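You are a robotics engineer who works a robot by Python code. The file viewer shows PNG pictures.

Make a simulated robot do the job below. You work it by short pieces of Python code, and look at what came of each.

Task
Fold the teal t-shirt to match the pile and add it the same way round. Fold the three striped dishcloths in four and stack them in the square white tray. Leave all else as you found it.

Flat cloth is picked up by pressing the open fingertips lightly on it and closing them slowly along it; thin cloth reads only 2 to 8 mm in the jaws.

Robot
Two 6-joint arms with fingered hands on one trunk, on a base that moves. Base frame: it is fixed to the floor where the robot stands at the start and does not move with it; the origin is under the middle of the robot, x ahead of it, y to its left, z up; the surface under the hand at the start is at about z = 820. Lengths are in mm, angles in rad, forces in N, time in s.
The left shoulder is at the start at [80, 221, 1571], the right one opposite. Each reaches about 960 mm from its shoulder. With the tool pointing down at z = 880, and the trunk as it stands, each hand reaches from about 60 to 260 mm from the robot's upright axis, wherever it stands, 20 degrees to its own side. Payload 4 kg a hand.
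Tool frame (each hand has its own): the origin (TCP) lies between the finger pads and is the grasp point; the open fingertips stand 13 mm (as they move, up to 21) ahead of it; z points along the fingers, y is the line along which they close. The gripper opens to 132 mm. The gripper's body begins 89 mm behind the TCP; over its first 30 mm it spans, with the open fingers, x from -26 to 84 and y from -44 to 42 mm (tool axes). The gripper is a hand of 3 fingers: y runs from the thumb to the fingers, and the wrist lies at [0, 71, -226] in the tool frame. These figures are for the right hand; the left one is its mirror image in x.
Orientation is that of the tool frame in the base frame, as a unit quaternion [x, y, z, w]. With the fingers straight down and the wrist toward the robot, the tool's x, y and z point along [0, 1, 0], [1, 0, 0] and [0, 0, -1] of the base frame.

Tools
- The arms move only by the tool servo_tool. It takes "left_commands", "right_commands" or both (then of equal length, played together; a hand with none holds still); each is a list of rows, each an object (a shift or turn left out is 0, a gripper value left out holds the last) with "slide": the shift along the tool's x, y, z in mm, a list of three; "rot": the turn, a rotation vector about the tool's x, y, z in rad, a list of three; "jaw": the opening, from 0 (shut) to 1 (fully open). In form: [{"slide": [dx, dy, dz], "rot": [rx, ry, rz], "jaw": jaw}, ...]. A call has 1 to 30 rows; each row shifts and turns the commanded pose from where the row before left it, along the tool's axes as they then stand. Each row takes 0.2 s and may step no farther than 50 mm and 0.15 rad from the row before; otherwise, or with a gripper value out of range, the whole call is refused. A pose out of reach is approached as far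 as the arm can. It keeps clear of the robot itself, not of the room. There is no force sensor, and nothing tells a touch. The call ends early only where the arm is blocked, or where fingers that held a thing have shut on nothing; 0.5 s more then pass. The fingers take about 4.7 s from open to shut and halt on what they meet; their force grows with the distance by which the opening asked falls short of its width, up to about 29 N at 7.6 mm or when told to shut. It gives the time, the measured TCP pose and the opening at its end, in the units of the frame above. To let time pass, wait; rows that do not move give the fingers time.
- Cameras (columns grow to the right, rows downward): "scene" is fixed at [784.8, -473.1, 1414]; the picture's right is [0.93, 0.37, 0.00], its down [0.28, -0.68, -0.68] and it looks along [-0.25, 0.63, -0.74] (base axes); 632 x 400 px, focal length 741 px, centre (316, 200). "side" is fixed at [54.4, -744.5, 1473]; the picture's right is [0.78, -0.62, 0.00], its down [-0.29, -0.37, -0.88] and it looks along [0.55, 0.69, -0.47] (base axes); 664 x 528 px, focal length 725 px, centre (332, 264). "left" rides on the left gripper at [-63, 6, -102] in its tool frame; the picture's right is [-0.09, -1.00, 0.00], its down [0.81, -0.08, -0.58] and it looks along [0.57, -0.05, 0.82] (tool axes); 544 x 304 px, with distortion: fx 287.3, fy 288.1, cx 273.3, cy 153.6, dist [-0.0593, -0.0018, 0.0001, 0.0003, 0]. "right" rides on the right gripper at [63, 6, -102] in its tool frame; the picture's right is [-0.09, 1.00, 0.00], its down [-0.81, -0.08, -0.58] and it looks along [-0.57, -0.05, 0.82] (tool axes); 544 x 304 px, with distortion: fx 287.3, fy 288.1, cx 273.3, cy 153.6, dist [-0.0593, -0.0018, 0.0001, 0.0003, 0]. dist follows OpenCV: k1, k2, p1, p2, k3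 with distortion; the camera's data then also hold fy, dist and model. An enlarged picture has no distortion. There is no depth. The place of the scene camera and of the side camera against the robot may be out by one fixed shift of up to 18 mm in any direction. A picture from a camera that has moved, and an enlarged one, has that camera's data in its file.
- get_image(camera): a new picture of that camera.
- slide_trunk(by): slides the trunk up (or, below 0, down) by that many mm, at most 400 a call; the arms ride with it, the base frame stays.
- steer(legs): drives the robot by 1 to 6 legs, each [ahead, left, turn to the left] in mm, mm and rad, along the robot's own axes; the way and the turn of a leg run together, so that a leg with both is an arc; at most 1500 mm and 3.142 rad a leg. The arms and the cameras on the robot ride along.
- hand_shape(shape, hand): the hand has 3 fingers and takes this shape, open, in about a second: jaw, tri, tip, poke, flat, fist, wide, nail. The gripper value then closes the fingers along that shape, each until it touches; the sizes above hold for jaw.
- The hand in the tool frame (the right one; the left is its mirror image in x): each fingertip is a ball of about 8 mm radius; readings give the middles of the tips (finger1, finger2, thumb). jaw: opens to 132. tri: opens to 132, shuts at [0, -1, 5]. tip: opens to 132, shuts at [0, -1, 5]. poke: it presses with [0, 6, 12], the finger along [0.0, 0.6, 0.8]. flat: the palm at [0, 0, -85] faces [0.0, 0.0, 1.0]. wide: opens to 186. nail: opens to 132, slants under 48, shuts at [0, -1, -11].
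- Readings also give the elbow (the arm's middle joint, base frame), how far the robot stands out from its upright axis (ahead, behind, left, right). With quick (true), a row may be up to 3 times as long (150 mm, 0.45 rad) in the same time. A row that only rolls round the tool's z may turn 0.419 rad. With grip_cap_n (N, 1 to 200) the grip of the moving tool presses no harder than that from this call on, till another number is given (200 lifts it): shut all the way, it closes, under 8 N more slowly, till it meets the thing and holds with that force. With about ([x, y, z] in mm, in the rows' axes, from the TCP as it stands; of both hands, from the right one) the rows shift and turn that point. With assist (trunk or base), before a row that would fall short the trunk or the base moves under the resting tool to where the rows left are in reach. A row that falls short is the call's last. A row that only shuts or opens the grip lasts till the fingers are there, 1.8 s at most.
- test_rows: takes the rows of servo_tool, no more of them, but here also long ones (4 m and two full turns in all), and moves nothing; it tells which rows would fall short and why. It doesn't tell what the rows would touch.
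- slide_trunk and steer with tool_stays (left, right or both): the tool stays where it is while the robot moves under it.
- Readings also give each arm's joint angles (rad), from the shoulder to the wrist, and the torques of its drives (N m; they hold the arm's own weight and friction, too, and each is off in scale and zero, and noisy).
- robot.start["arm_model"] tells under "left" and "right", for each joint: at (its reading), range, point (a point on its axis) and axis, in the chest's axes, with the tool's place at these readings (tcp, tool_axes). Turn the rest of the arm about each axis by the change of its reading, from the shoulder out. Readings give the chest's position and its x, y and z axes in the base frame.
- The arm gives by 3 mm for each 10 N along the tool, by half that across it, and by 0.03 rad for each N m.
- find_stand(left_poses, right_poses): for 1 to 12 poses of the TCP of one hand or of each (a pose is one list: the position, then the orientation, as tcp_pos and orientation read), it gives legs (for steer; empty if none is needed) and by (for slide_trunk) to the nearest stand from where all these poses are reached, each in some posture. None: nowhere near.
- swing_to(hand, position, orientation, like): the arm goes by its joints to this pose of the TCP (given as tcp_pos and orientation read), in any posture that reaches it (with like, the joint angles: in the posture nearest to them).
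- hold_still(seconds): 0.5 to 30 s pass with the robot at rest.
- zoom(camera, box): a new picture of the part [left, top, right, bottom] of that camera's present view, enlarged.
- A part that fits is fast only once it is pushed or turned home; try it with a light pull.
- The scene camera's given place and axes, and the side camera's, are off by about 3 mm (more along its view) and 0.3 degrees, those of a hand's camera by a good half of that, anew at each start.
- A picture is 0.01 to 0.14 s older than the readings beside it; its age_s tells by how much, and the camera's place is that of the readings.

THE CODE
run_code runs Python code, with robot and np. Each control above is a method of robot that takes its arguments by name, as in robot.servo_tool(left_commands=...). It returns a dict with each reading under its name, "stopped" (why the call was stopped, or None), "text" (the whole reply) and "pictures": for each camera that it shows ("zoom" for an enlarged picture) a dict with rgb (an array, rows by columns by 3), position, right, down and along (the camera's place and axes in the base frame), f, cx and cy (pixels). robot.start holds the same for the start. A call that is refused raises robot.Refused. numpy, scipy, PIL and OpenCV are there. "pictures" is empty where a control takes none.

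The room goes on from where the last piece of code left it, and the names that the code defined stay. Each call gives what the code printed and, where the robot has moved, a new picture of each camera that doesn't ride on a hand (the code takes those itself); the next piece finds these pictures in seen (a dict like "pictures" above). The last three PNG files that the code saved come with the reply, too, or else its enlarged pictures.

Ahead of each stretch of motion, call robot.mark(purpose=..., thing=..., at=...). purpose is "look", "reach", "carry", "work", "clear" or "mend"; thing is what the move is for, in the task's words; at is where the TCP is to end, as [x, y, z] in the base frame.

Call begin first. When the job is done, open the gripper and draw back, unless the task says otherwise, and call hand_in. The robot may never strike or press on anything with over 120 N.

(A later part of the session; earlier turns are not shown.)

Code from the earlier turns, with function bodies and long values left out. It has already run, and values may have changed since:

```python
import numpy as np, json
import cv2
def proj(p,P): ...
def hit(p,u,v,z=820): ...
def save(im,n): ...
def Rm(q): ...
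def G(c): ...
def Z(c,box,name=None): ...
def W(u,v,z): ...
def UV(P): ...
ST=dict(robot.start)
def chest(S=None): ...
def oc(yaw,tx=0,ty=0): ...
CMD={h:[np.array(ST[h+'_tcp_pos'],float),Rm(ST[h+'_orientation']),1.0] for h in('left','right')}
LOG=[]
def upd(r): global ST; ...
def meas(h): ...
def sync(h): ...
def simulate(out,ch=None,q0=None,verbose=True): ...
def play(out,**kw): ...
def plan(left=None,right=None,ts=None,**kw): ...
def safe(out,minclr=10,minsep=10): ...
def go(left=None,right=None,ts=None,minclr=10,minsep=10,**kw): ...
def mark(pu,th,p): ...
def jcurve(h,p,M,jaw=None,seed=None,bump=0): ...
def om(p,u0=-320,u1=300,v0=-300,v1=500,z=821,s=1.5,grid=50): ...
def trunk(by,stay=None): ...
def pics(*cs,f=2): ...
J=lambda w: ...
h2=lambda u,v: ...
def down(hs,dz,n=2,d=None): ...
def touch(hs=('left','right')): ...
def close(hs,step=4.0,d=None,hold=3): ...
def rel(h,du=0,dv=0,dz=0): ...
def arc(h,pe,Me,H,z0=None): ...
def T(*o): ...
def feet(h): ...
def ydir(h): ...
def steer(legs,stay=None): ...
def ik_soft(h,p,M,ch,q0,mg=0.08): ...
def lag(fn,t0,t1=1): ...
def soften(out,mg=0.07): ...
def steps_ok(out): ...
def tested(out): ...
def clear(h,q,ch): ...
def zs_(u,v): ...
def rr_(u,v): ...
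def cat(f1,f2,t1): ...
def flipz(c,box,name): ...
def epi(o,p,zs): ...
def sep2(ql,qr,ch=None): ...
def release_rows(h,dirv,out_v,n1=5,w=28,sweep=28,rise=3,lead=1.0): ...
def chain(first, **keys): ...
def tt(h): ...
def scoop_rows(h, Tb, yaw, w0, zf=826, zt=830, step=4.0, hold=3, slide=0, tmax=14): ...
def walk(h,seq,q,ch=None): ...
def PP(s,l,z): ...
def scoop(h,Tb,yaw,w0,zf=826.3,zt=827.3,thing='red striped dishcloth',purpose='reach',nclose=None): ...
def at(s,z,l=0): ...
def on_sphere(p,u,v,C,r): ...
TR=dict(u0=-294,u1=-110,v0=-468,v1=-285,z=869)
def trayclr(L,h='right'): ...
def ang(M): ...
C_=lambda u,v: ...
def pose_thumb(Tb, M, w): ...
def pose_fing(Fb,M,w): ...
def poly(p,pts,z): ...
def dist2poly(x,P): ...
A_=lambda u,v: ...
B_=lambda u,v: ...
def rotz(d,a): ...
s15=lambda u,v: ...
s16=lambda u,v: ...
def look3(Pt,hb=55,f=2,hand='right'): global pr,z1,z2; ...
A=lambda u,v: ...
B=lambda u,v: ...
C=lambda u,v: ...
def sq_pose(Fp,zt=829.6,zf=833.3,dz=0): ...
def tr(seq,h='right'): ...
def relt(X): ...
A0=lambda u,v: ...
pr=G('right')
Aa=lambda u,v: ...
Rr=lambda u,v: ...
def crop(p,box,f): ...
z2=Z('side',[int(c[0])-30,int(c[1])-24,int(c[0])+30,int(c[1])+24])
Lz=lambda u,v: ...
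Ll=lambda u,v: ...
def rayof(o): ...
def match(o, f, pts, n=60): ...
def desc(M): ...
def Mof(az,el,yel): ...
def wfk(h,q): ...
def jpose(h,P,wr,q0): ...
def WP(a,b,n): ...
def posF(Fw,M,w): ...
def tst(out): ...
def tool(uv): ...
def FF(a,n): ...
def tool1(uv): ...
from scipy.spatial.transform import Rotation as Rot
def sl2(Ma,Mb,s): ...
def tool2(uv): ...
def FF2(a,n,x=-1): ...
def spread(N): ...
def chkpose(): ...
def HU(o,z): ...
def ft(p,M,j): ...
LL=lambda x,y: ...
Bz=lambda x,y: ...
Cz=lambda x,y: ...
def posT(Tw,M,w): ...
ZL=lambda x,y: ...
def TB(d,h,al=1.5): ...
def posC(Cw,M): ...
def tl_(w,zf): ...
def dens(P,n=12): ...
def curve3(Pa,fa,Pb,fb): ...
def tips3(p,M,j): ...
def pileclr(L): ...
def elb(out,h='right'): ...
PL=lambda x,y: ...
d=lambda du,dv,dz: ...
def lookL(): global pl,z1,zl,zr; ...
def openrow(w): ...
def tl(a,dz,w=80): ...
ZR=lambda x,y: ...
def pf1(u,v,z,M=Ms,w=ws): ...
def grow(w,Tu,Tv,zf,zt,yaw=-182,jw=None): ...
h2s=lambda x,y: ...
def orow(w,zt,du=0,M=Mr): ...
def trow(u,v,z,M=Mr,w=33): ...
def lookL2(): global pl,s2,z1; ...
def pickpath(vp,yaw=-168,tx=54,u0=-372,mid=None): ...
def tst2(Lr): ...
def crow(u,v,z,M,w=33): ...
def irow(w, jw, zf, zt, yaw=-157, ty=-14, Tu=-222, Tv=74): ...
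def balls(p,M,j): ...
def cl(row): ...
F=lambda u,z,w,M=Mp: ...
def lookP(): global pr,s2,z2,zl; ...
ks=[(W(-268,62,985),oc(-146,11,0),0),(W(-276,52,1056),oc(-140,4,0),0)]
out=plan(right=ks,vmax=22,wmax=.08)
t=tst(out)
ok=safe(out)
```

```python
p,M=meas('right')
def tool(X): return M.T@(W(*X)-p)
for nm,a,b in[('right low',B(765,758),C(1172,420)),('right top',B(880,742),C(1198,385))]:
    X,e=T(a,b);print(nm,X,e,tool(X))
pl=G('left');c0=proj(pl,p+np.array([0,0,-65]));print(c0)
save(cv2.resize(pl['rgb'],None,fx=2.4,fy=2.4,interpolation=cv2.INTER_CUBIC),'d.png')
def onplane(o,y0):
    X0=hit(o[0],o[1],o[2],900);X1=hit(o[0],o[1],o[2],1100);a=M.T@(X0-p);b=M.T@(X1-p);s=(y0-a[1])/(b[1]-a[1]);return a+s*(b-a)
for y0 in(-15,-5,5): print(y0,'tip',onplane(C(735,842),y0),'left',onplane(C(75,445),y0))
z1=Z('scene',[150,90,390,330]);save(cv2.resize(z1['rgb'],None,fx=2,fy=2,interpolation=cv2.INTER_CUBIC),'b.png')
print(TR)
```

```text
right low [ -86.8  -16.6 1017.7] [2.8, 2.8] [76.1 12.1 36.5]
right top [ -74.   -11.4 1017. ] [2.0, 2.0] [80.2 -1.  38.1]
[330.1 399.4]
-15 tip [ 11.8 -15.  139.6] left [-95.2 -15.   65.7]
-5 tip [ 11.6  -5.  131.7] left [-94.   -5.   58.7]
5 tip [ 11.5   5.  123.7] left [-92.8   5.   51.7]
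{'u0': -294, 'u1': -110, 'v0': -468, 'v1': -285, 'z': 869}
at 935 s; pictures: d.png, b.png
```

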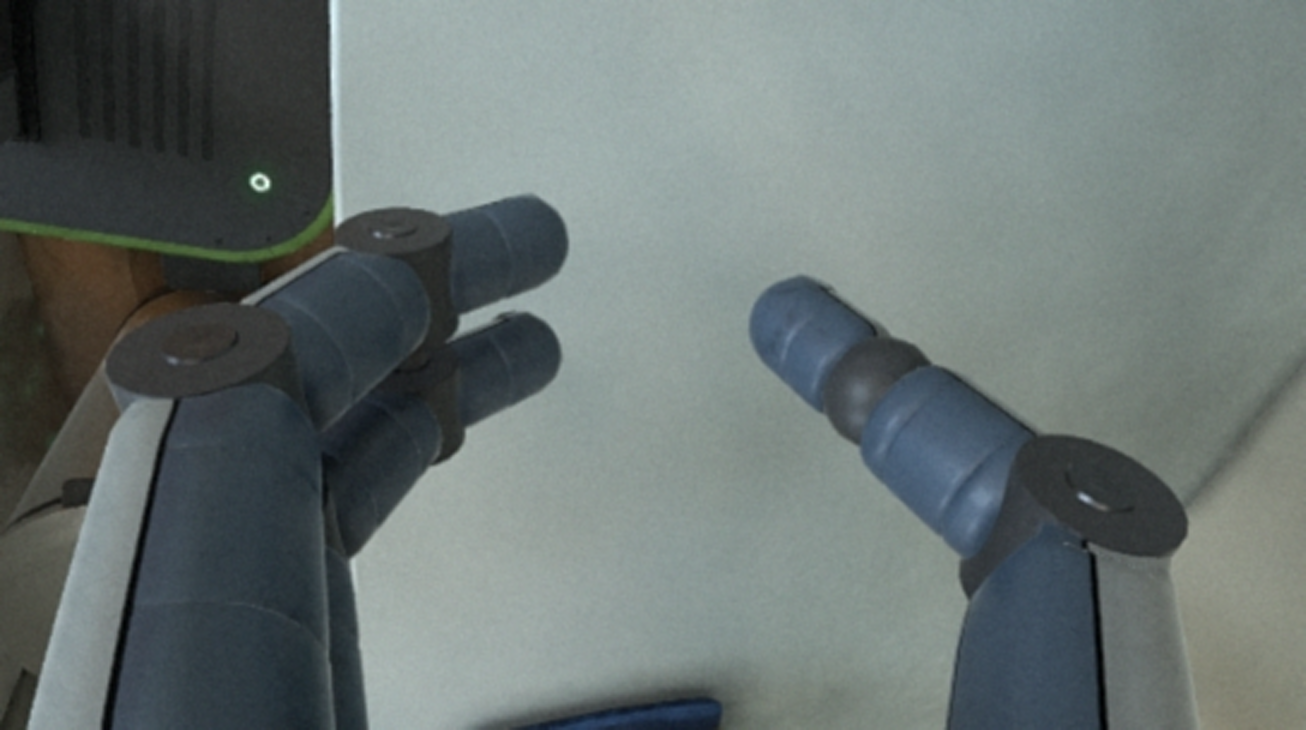

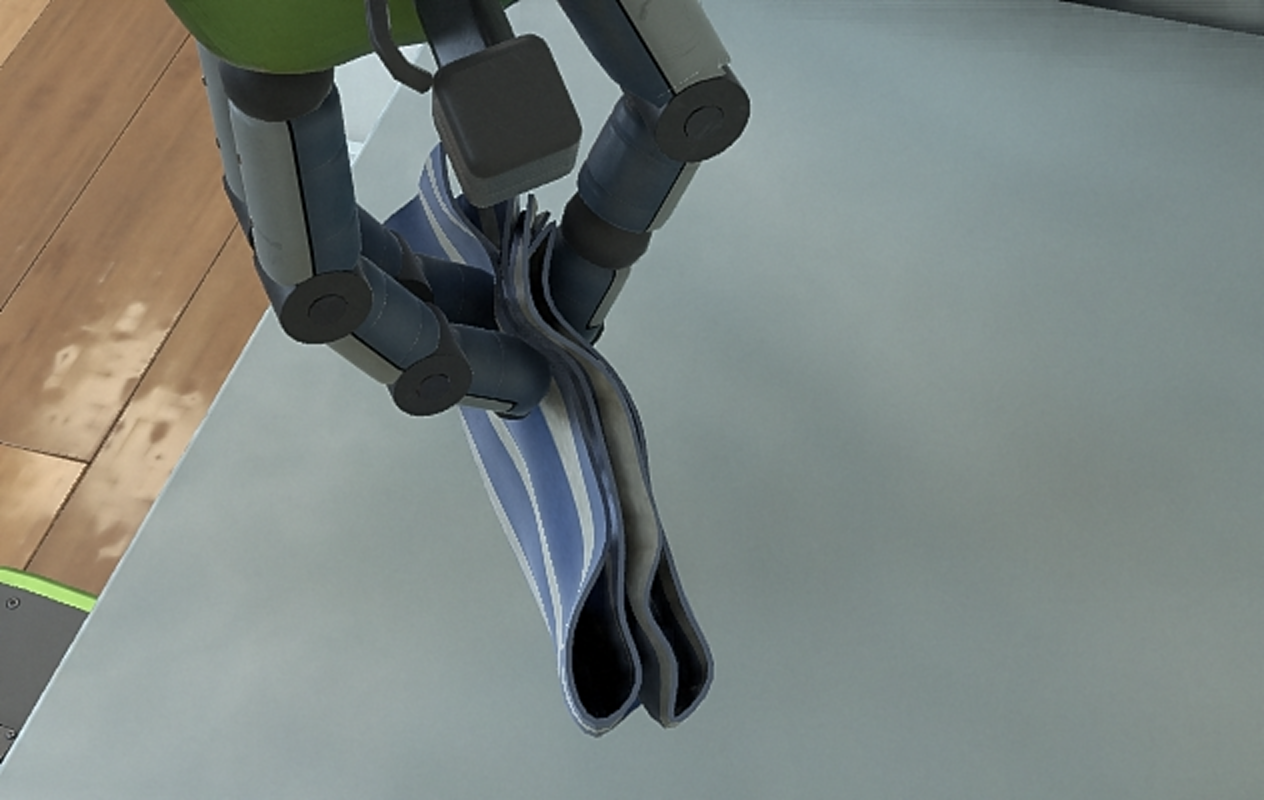

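```python
ks=[(W(-150,-60,1060),oc(-138,6,4),0),(W(-168,-200,1058),oc(-134,11,9),0),(W(-172,-312,1032),oc(-129,15,9),0)]
land=[(W(-169,-324,1000),oc(-127,15,6),0),(W(-168,-326,976),oc(-126,15,4),0),(W(-183,-362,955),oc(-126,13,3),0),(W(-200.5,-387,929),oc(-127,7,1),0),(W(-212.5,-402,896),oc(-129,-5,0),0),(W(-217,-408,875),oc(-130,-15,0),0)]
out=plan(right=ks,vmax=24,wmax=.06);t=tst(out);print(len(out['right']),t[:40]);ok=safe(out)
o2=plan(right=ks+land,vmax=30);print(len(o2['right']),tst(o2)[:300]);simulate(o2);print(trayclr(o2['right']))
if ok and t.startswith('every row'):
    mark('carry','blue striped dishcloth',land[-1][0]);play(out);chkpose()
    look3(W(-180,-320,930),90);print(ST['right_fingertips'])
```

```text
19 every row is in reach
right fingertips a
rows 19 [ikerr,jmargin,clear,dq] {'right': [0, 0.08, (179, 'wrist/right'), 0.08]} sep 210 {'right': [0.91, 0.24, 0.0, 1.65, 1.03, -1.92, 1.55]}
27 every row is in reach
right fingertips at the last pose, as now bent (base frame): [[560.0, -641.0, 872.0], [539.0, -629.0, 871.0], [558.0, -622.0, 870.0]]
rows 27 [ikerr,jmargin,clear,dq] {'right': [0, 0.08, (60, 'cam/top'), 0.14]} sep 209 {'right': [0.85, 0.39, 0.0, 1.09, 0.42, -1.61, 1.29]}
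(29.0, 26, (13, 25.0, -10))
left [-238.2  330.8  950.5] err 1.9 0.003 w 33.0 [-0.852, -0.606, 0.0, 2.196, -0.918, -1.192, -1.873]
right [-174.1 -311.9 1033.9] err 2.8 0.004 w 0.5 [0.915, 0.234, 0.0, 1.677, 1.037, -1.93, 1.555]
stopped None
[[12.0, 3.2, 5.9], [-11.8, 3.0, 5.8], [0.5, -12.3, 2.9]]
at 940 s; pictures: scene, side, a.png, b.png, c.png
```

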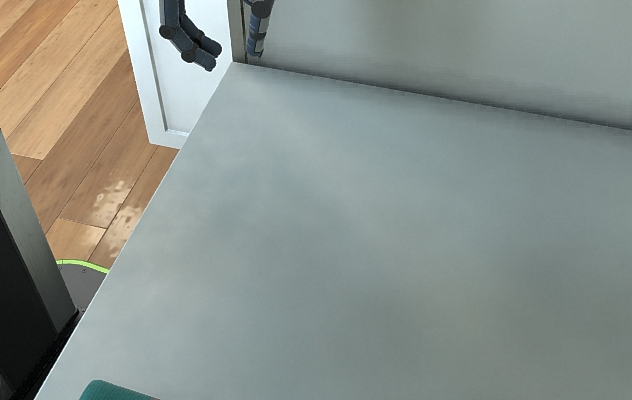

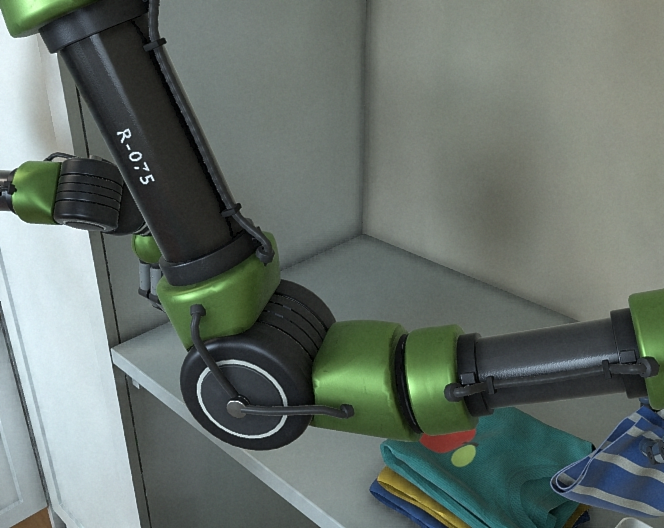

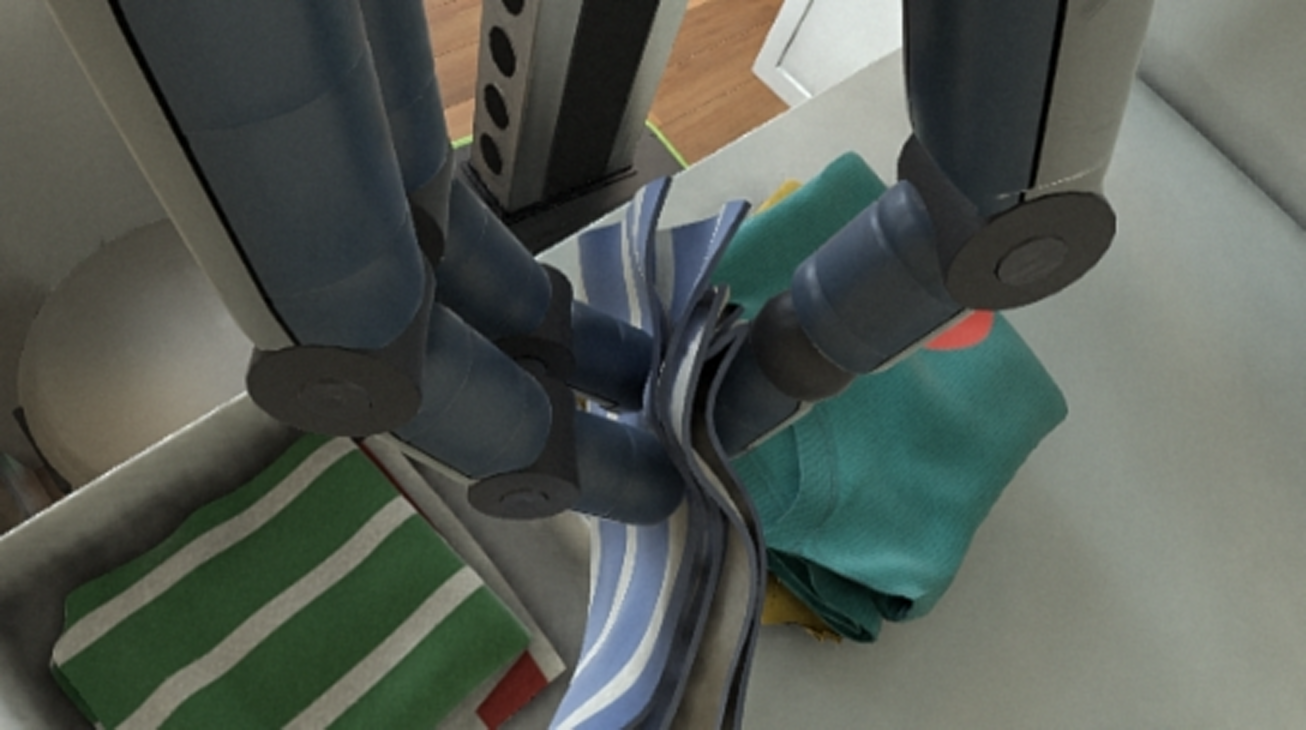

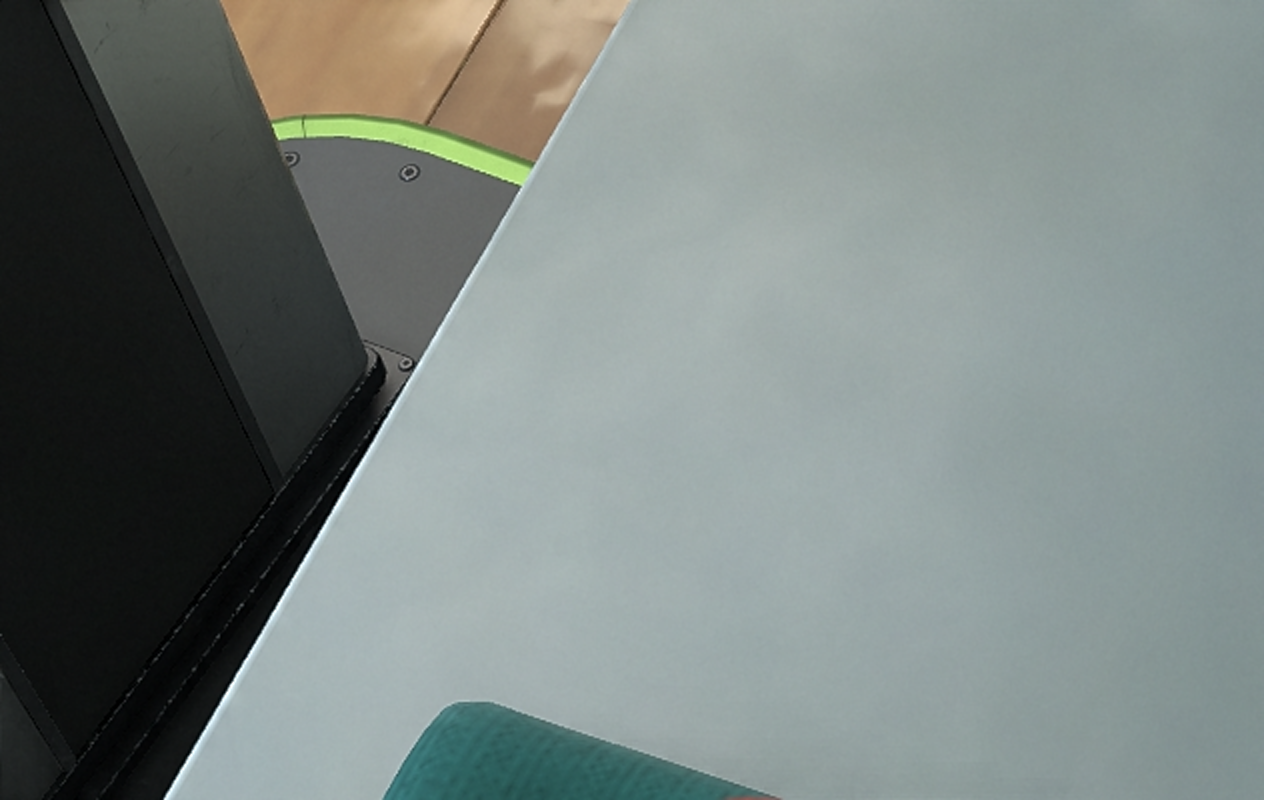

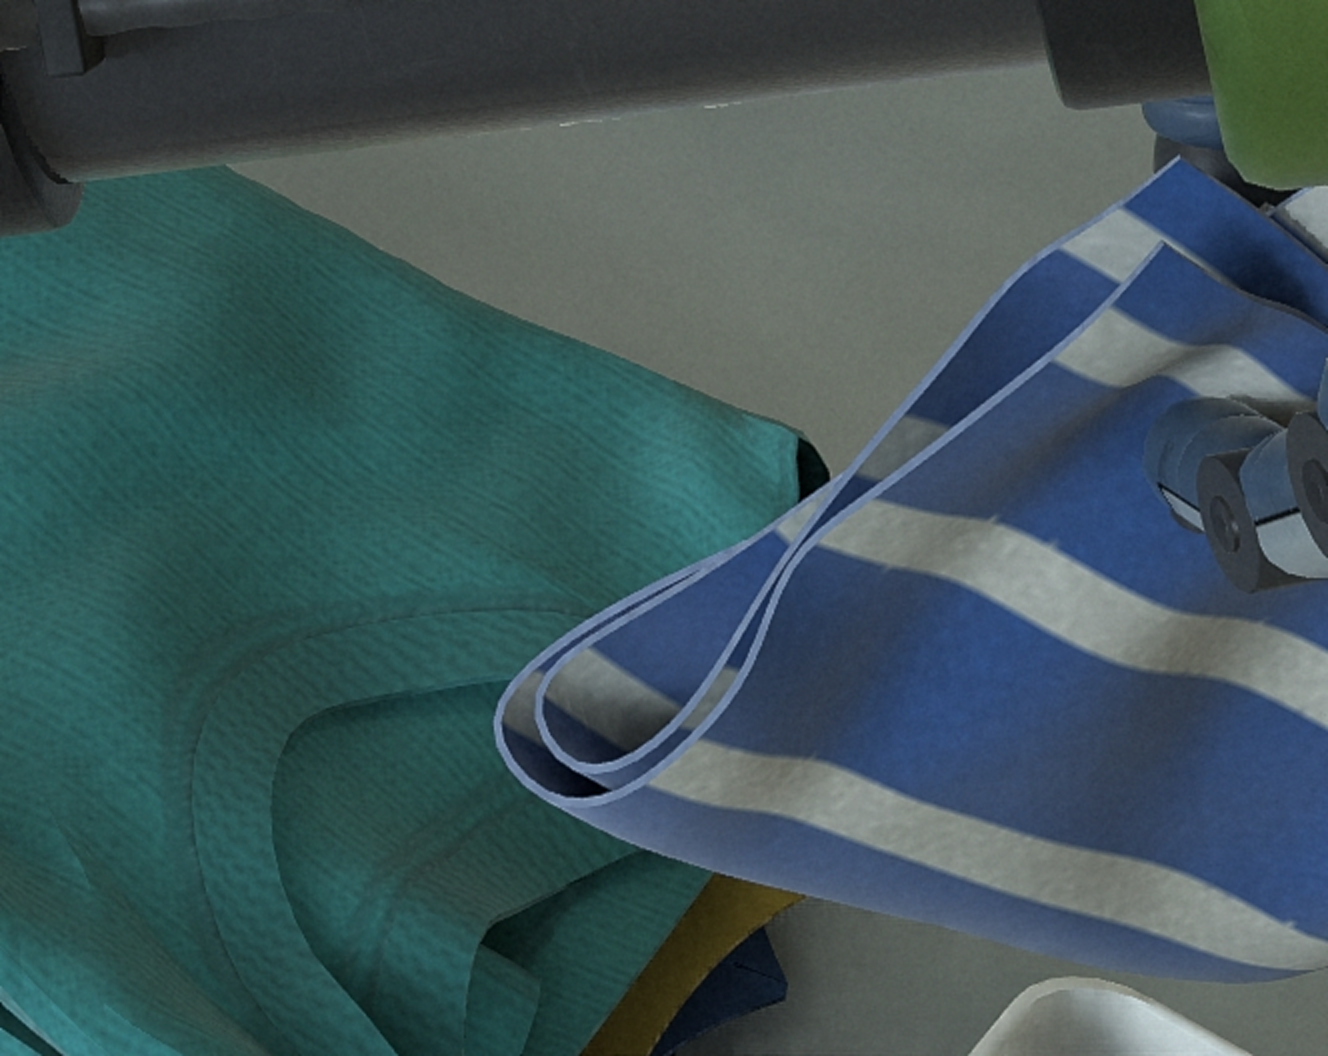

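```python
print('green',HU(A(530,645),845),HU(A(352,440),847),HU(A(55,660),845),'red',HU(A(565,668),832))
for z in(900,905,910,915): print(z,'tip ray',HU(C(1328,962),z))
p,M=meas('right')
print('rigid tip',UV(p+M@np.array([11.6,-3,130])))
for y0 in (-5,10,25): print('left corner',y0,UV(p+M@onplane(C(530,770),y0)))
```

```text
green [-152.9 -326.3  845. ] [-264.8 -329.9  847. ] [-259.5 -454.6  845. ] red [-135.9 -319.7  832. ]
900 tip ray [-112.8 -319.6  900. ]
905 tip ray [-118.2 -320.8  905. ]
910 tip ray [-123.6 -321.9  910. ]
915 tip ray [-129.  -323.1  915. ]
rigid tip [-126.8 -304.7  912.4]
left corner -5 [-217.5 -244.6  958.7]
left corner 10 [-240.4 -253.8  981.6]
left corner 25 [-263.3 -263.1 1004.4]
at 940 s; pictures: none, as the robot has not moved
```

```python
sync('right');CMD['right'][2]=0
land=[(W(-183,-328,1002),oc(-127,15,6),0),(W(-184,-332,976),oc(-126,15,4),0),(W(-191,-362,955),oc(-126,13,3),0),(W(-204,-388,929),oc(-127,7,1),0)]
out=plan(right=land,vmax=9,wmax=.04);t=tst(out);print(len(out['right']),t[:40]);ok=safe(out)
def lookT():
    global pr,z2
    pr=G('right');save(cv2.resize(pr['rgb'][::-1,::-1],None,fx=2.4,fy=2.4,interpolation=cv2.INTER_CUBIC),'a.png')
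    z2=Z('side',[534,424,664,528]);save(cv2.resize(z2['rgb'],None,fx=2,fy=2,interpolation=cv2.INTER_CUBIC),'c.png')
if ok and t.startswith('every row'):
    play(out);chkpose();lookT();print(ST['right_fingertips'])
```

```text
21 every row is in reach
right fingertips a
rows 21 [ikerr,jmargin,clear,dq] {'right': [0, 0.05, (107, 'wrist/right'), 0.04]} sep 295 {'right': [0.96, 0.44, 0.0, 1.11, 0.77, -1.86, 1.24]}
left [-238.1  330.5  950.5] err 2.0 0.003 w 33.0 [-0.852, -0.606, 0.0, 2.196, -0.918, -1.192, -1.873]
right [-203.3 -387.8  928.3] err 1.0 0.003 w 0.5 [0.963, 0.433, 0.0, 1.129, 0.775, -1.871, 1.239]
stopped None
[[12.0, 3.2, 5.9], [-11.8, 3.0, 5.8], [0.5, -12.3, 2.9]]
at 944 s; pictures: scene, side, a.png, c.png
```

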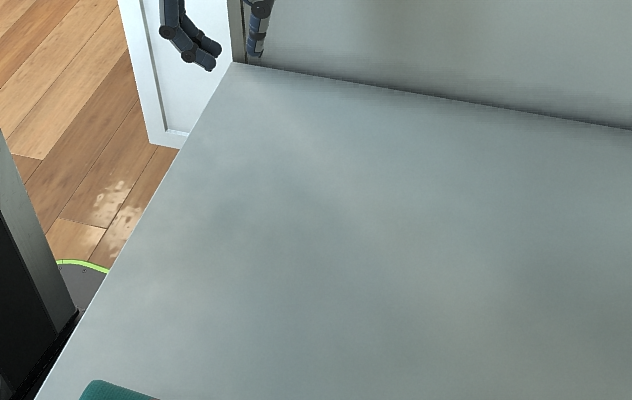

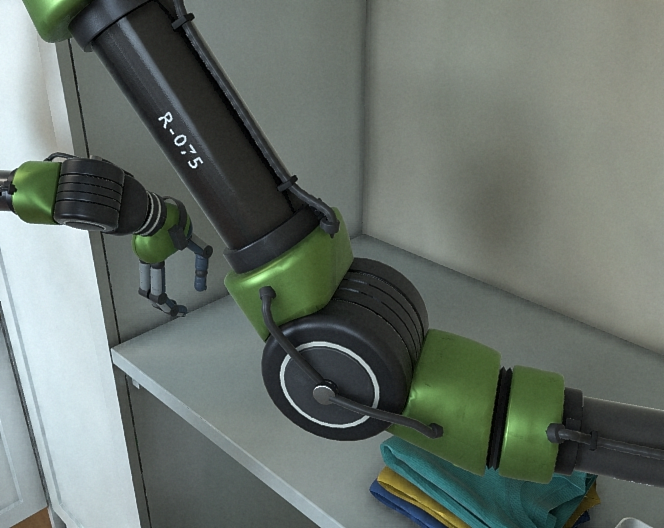

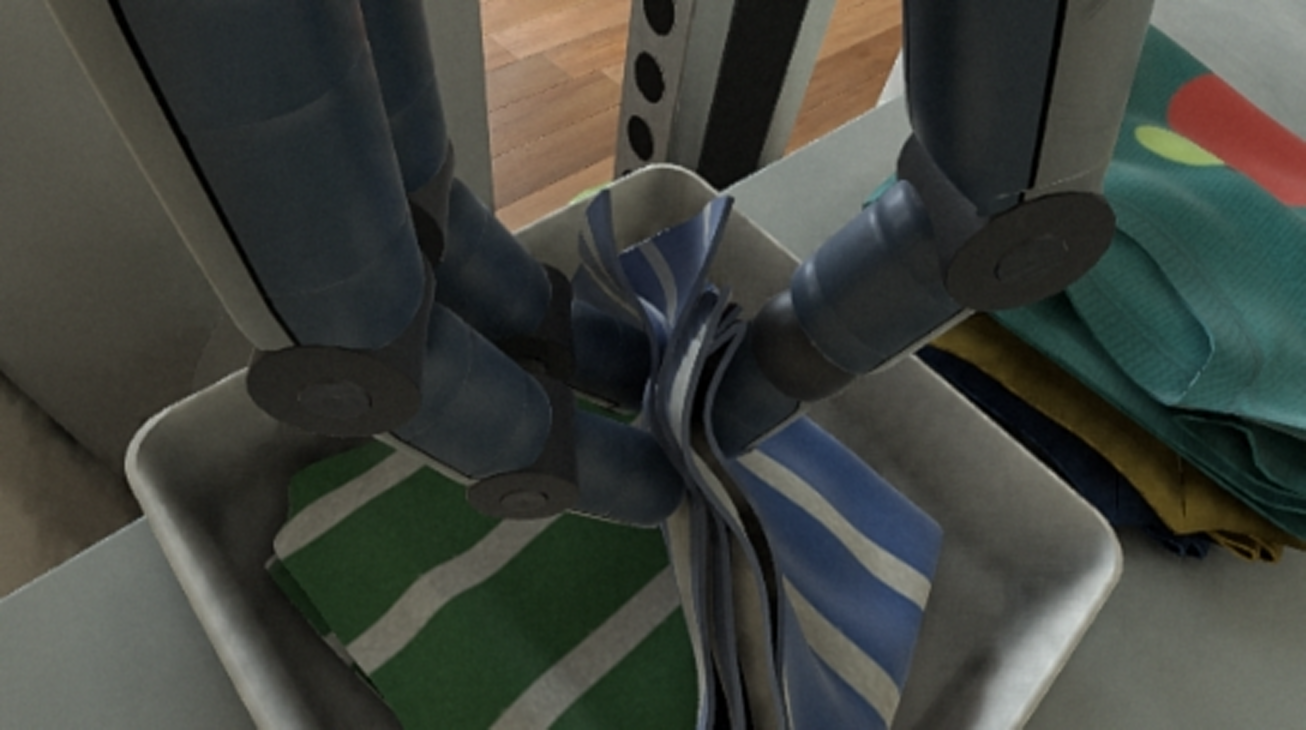

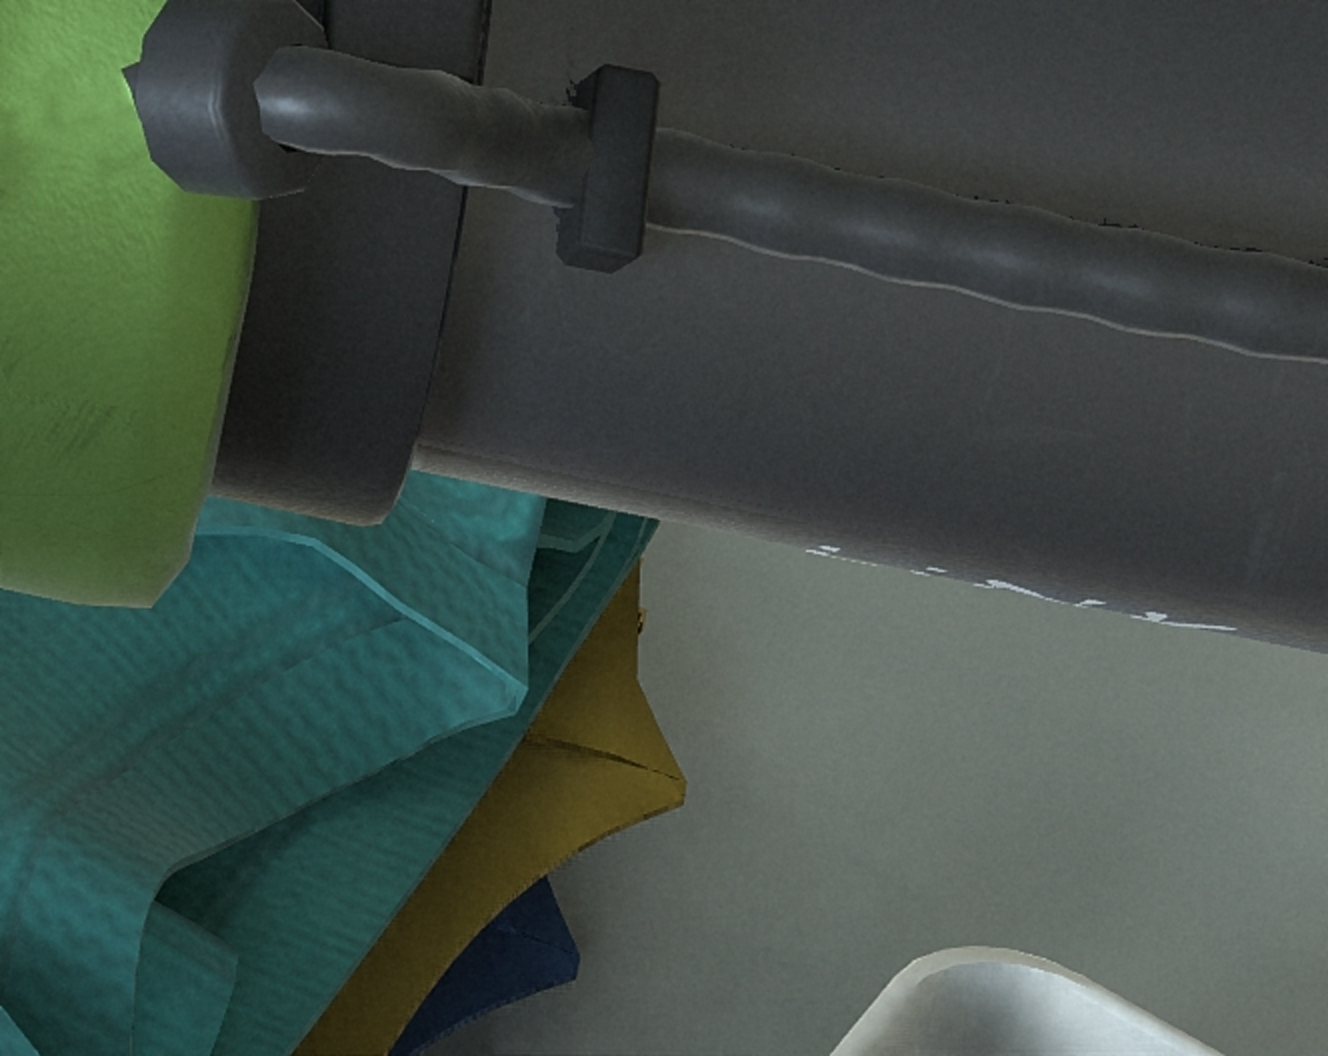

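```python
for z in(848,855): print(z,'tip',HU(A(941,528),z),'far edge',HU(A(893,725),z+3),'left edge',HU(A(805,418),z+5))
print('green open corner',HU(A(290,485),845),HU(A(267,565),840))
print('rim corners',HU(A(1118,550),869),HU(A(128,455),869),HU(A(665,165),869))
```

```text
848 tip [-145.3 -307.2  848. ] far edge [-123.9 -363.3  851. ] left edge [-195.8 -315.   853. ]
855 tip [-146.1 -312.3  855. ] far edge [-125.5 -366.2  858. ] left edge [-194.6 -320.   860. ]
green open corner [-274.7 -443.3  845. ] [-260.3 -458.8  840. ]
rim corners [-109.4 -287.4  869. ] [-291.5 -469.8  869. ] [-294.1 -286.3  869. ]
at 944 s; pictures: none, as the robot has not moved
```

```python
land=[(W(-217,-397,898),oc(-132,-5,0),0),(W(-224,-403,876),oc(-136,-15,0),0)]
out=plan(right=land,vmax=8,wmax=.05);t=tst(out);print(len(out['right']),t[:40],trayclr(out['right']));ok=safe(out)
if ok and t.startswith('every row'):
    play(out);chkpose();pr=G('right');save(cv2.resize(pr['rgb'][::-1,::-1],None,fx=2.4,fy=2.4,interpolation=cv2.INTER_CUBIC),'a.png');print(ST['right_fingertips'])
```

```text
10 every row is in reach
right fingertips a (34.3, 9, (13, 25.0, -10))
rows 10 [ikerr,jmargin,clear,dq] {'right': [0, 0.15, (61, 'cam/top'), 0.04]} sep 319 {'right': [0.85, 0.36, 0.0, 1.14, 0.43, -1.58, 1.39]}
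left [-238.1  330.7  950.5] err 1.8 0.003 w 33.0 [-0.852, -0.606, 0.0, 2.196, -0.918, -1.192, -1.873]
right [-223.4 -402.3  875.3] err 1.2 0.006 w 0.5 [0.852, 0.354, 0.0, 1.157, 0.433, -1.588, 1.388]
stopped None
[[12.0, 3.2, 5.9], [-11.8, 3.0, 5.8], [0.5, -12.3, 2.9]]
at 947 s; pictures: scene, side, a.png
```

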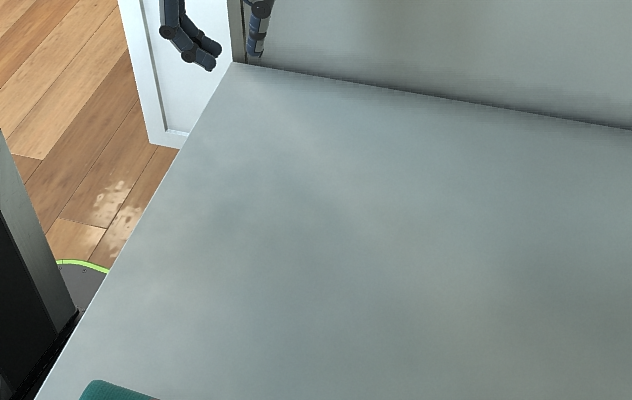

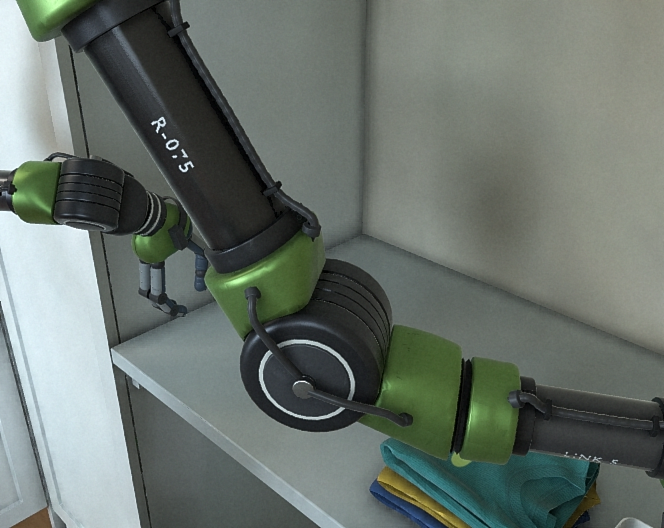

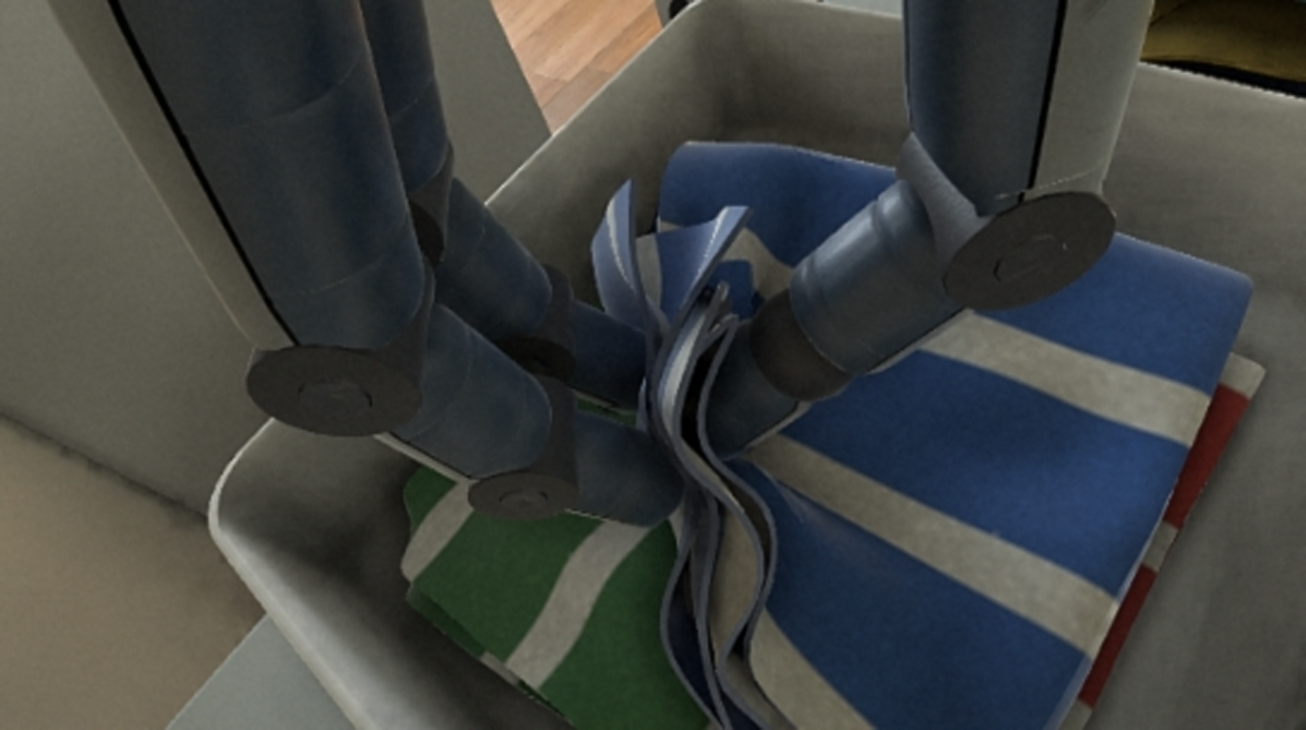

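```python
p0,M0=CMD['right'][0].copy(),CMD['right'][1].copy()
Tw=p0+M0@np.array([0.5,-12.3,2.9]);print(UV(Tw))
ws=[14,19,24,29,34,39,44,49,54,58]
L=[]
for i,w in enumerate(ws):
    M=oc(-136,-15-9*(i+1)/len(ws),0)
    L.append((Tw+d(-.4*i,-.4*i,-.2*i)-M@np.array([0,-w/2-8.8,4]),M,J(w)))
print(ft(*L[-1]),trayclr(L));t=tst({'right':L});print(t[:40]);ok=safe({'right':L})
if ok and t.startswith('every row') and trayclr(L)[0]>6:
    mark('clear','blue striped dishcloth',L[-1][0]);play({'right':L});chkpose();pr=G('right');save(cv2.resize(pr['rgb'][::-1,::-1],None,fx=2.4,fy=2.4,interpolation=cv2.INTER_CUBIC),'a.png');print(ST['right_fingertips'])
```

```text
[-215.6 -395.6  870. ]
(array([-268.7, -447. ,  897.7]), array([-219.8, -399.7,  868.5])) (20.9, 7, (12, 32.5, 5))
every row is in reach
right fingertips a
rows 10 [ikerr,jmargin,clear,dq] {'right': [0, 0.42, (63, 'cam/top'), 0.02]} sep 316 {'right': [0.83, 0.36, 0.0, 1.18, 0.27, -1.58, 1.42]}
left [-238.1  330.7  950.5] err 1.8 0.003 w 33.0 [-0.852, -0.606, 0.0, 2.196, -0.918, -1.192, -1.873]
right [-242.7 -421.5  885.7] err 1.7 0.008 w 57.6 [0.833, 0.351, 0.0, 1.189, 0.278, -1.587, 1.415]
stopped None
[[12.5, 36.7, 5.2], [-12.0, 37.1, 5.6], [0.7, -38.7, 4.0]]
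at 949 s; pictures: scene, side, a.png
```

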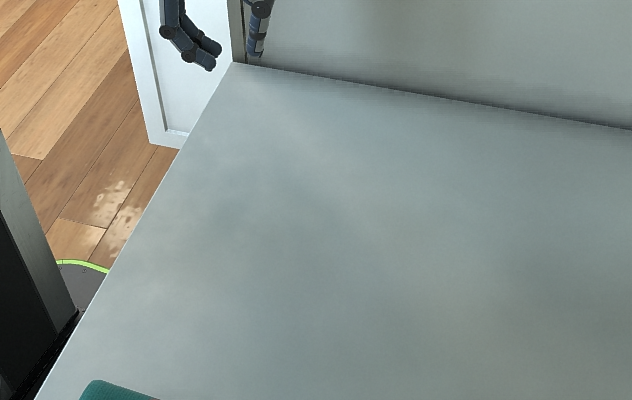

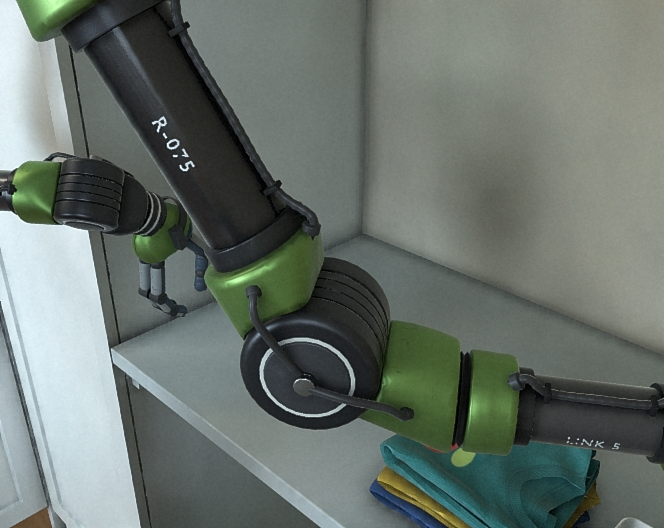

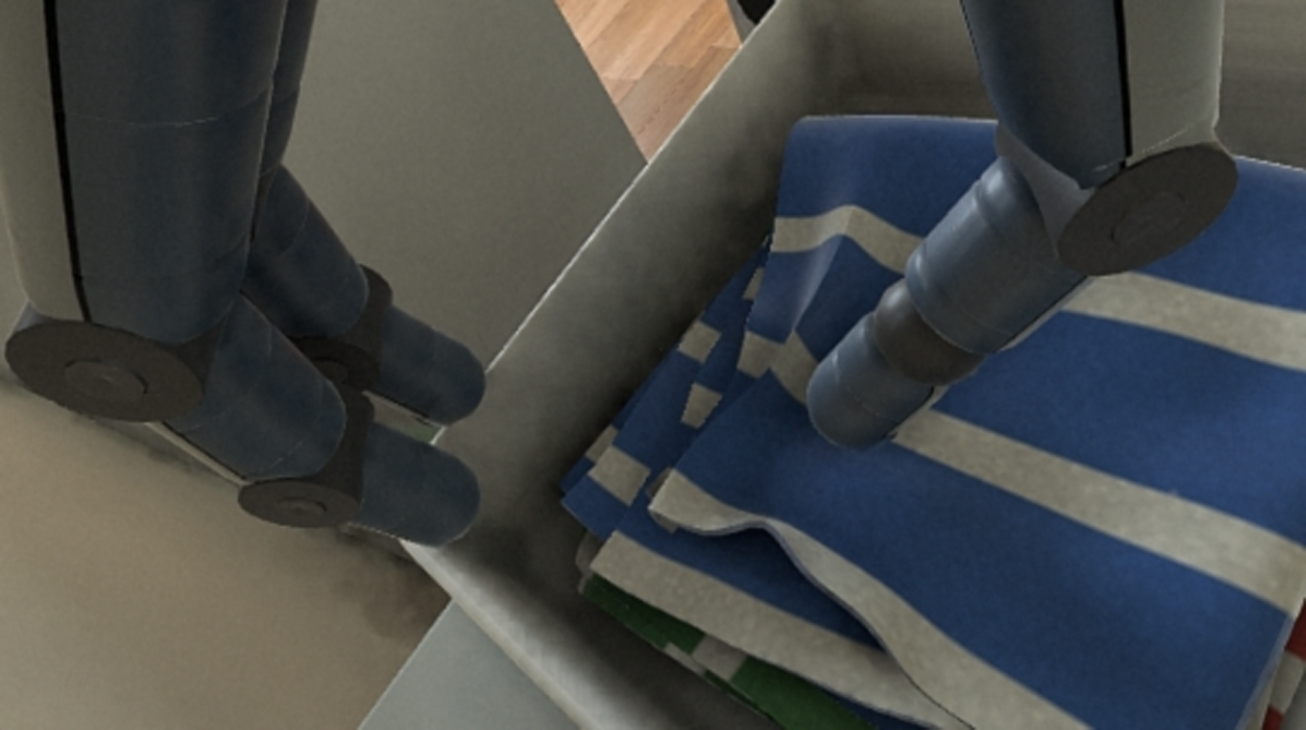

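```python
sync('right');CMD['right'][2]=J(58)
ks=[(W(-243,-422,915),oc(-136,-20,1),J(70)),(W(-220,-416,965),oc(-136,-9,7),J(80)),(W(-190,-408,1005),oc(-135,0,11),J(80))]
out=plan(right=ks,vmax=22,wmax=.09);t=tst(out);print(len(out['right']),t[:140],trayclr(out['right']));ok=safe(out)
if ok and t.startswith('every row'):
    mark('clear','blue striped dishcloth',ks[-1][0]);play(out);chkpose();pr=G('right');save(cv2.resize(pr['rgb'][::-1,::-1],None,fx=2.4,fy=2.4,interpolation=cv2.INTER_CUBIC),'a.png')
    c0=proj(pr,W(-208,-382,855));print(c0);x,y=int(np.clip(c0[0],150,394)),int(np.clip(c0[1],95,209))
    zr=Z('right',[x-150,y-95,x+150,y+95]);save(cv2.resize(zr['rgb'][::-1,::-1],None,fx=2.4,fy=2.4,interpolation=cv2.INTER_CUBIC),'e.png')
```

```text
8 every row is in reach
right fingertips at the last pose, as now bent (base frame): [[567.0, -665.0, 1003.0], [548.0, -651.0, 998.0], [604.0, (29.2, 0, (12, 43.0, 5))
rows 8 [ikerr,jmargin,clear,dq] {'right': [0, 0.2, (76, 'cam/top'), 0.08]} sep 316 {'right': [0.93, 0.35, 0.0, 1.5, 0.74, -1.81, 1.42]}
left [-238.2  330.7  950.5] err 1.9 0.003 w 33.0 [-0.852, -0.606, 0.0, 2.196, -0.918, -1.192, -1.873]
right [-189.7 -407.2 1005.9] err 1.2 0.009 w 79.7 [0.935, 0.335, 0.0, 1.524, 0.744, -1.817, 1.422]
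stopped None
[273.8 111.5]
at 951 s; pictures: scene, side, a.png, e.png
```

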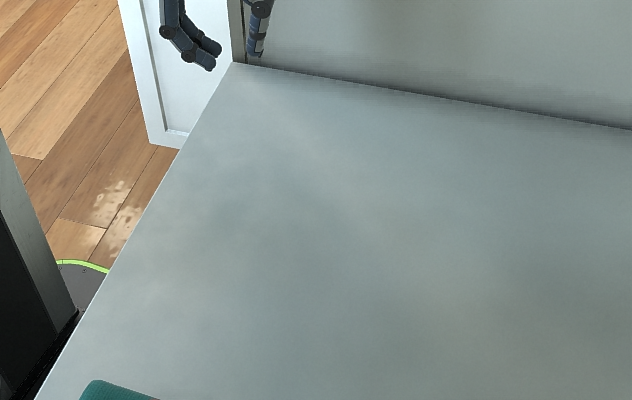

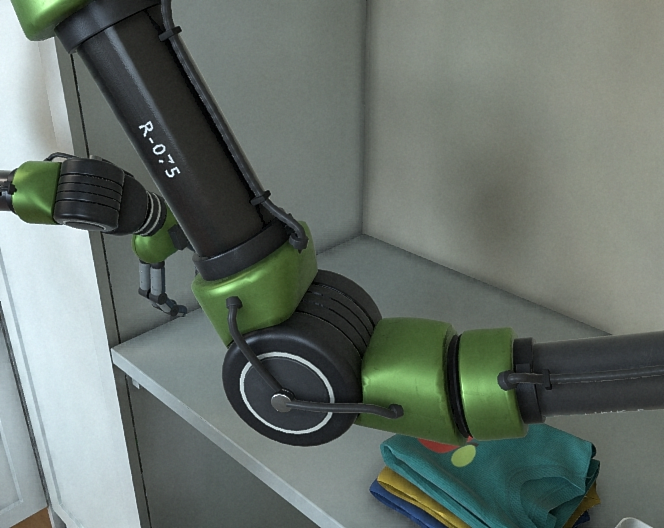

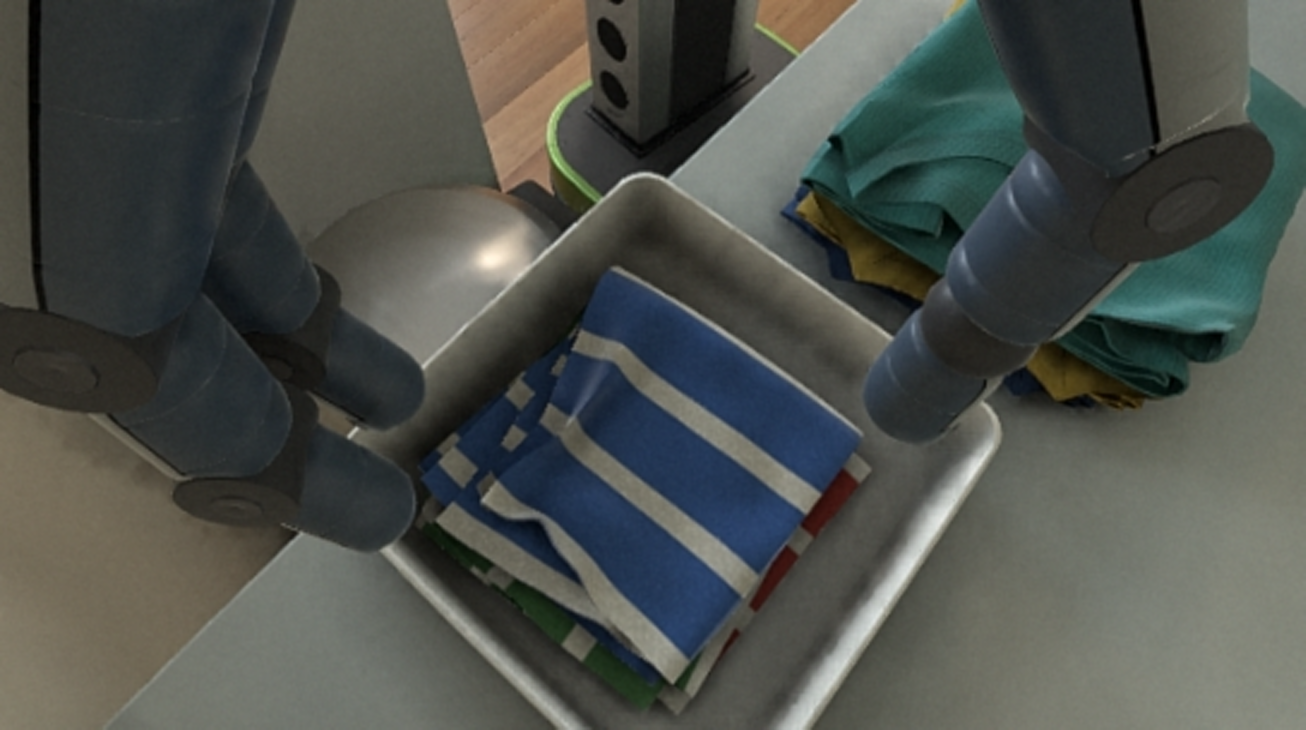

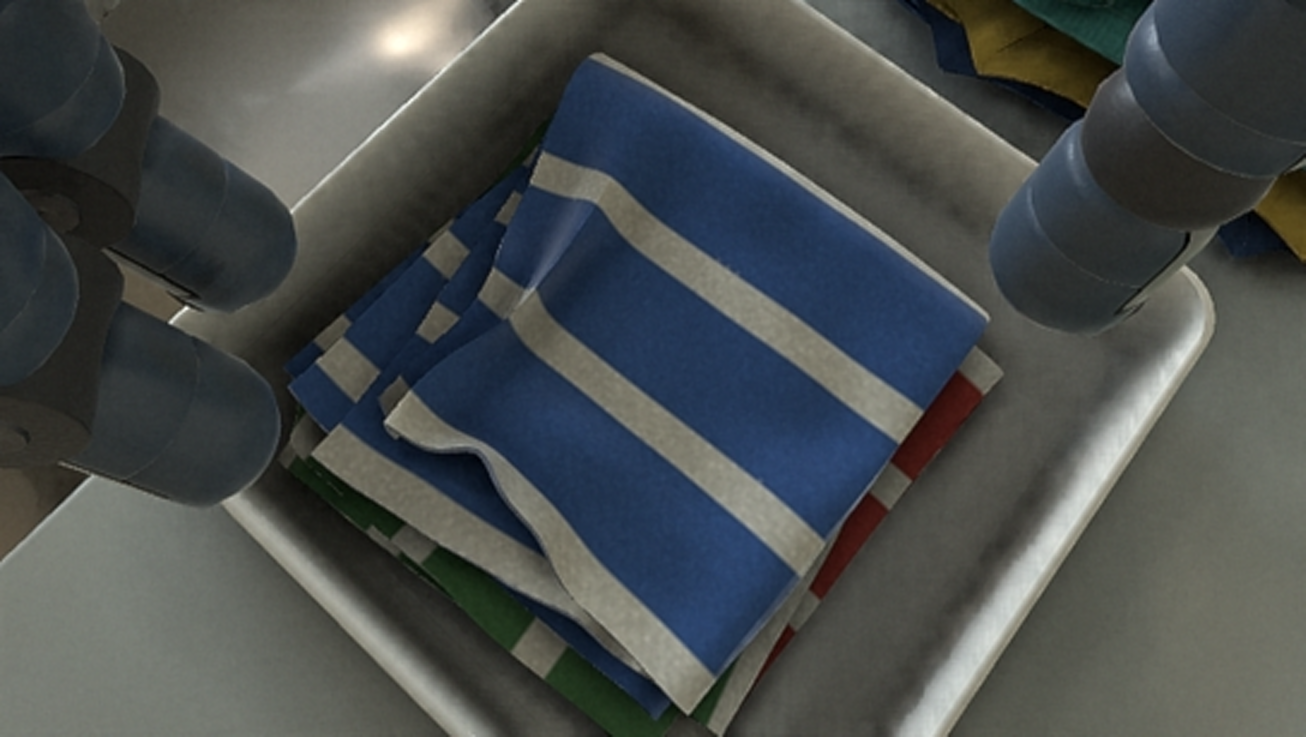

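```python
Hh,Ww=zr['rgb'].shape[:2]
for nm,q,z in[('closed',(990,318),858),('fold near',(595,53),862),('far right top',(690,714),860),('far right low',(655,718),852),('L1',(287,365),846),('L2',(288,386),848),('L3',(312,456),850),('L4',(383,400),856)]: print(nm,HU(ZR(*q),z))
print('rim',HU(A(648,172),869),HU(A(1000,425),869),HU(A(347,435),869))
ks=[(W(-260,-400,1020),oc(-137,5,6),J(100)),(W(-350,-385,1020),oc(-140,12,0),J(100))]
out=plan(right=ks,vmax=30);t=tst(out);print(len(out['right']),t[:200]);ok=safe(out)
if ok and t.startswith('every row'):
    mark('clear','blue striped dishcloth',ks[-1][0]);play(out);chkpose()
s0=robot.start['pictures']['side']['rgb'];s1=G('side')['rgb'];save(np.hstack([s0,s1]),'s.png')
s0=robot.start['pictures']['scene']['rgb'];s1=G('scene')['rgb'];save(np.hstack([s0,s1]),'t.png')
pr=G('right');save(cv2.resize(pr['rgb'][::-1,::-1],None,fx=2.4,fy=2.4,interpolation=cv2.INTER_CUBIC),'a.png')
```

```text
closed [-148.4 -319.1  858. ]
fold near [-273.4 -327.1  862. ]
far right top [-149.5 -437.6  860. ]
far right low [-154.5 -443.2  852. ]
L1 [-278.9 -441.3  846. ]
L2 [-273.8 -444.8  848. ]
L3 [-255.6 -452.8  850. ]
L4 [-250.4 -432.1  856. ]
rim [-291.1 -282.7  869. ] [-109.3 -285.9  869. ] [-298.5 -451.5  869. ]
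7 right hand would fall short: row 4, 5, 6, 7 (row 4: joint 5 at its end (1 is at the shoulder); short by 14.0 mm and 0.017 rad; no clear posture reaches the last pose from here; it does with the base -
rows 7 [ikerr,jmargin,clear,dq] {'right': [52, 0.0, (110, 'wrist/right'), 0.07]} sep 322 {'right': [1.29, 0.28, 0.0, 1.6, 0.97, -2.01, 1.5]}
at 951 s; pictures: scene, side, s.png, t.png, a.png
```

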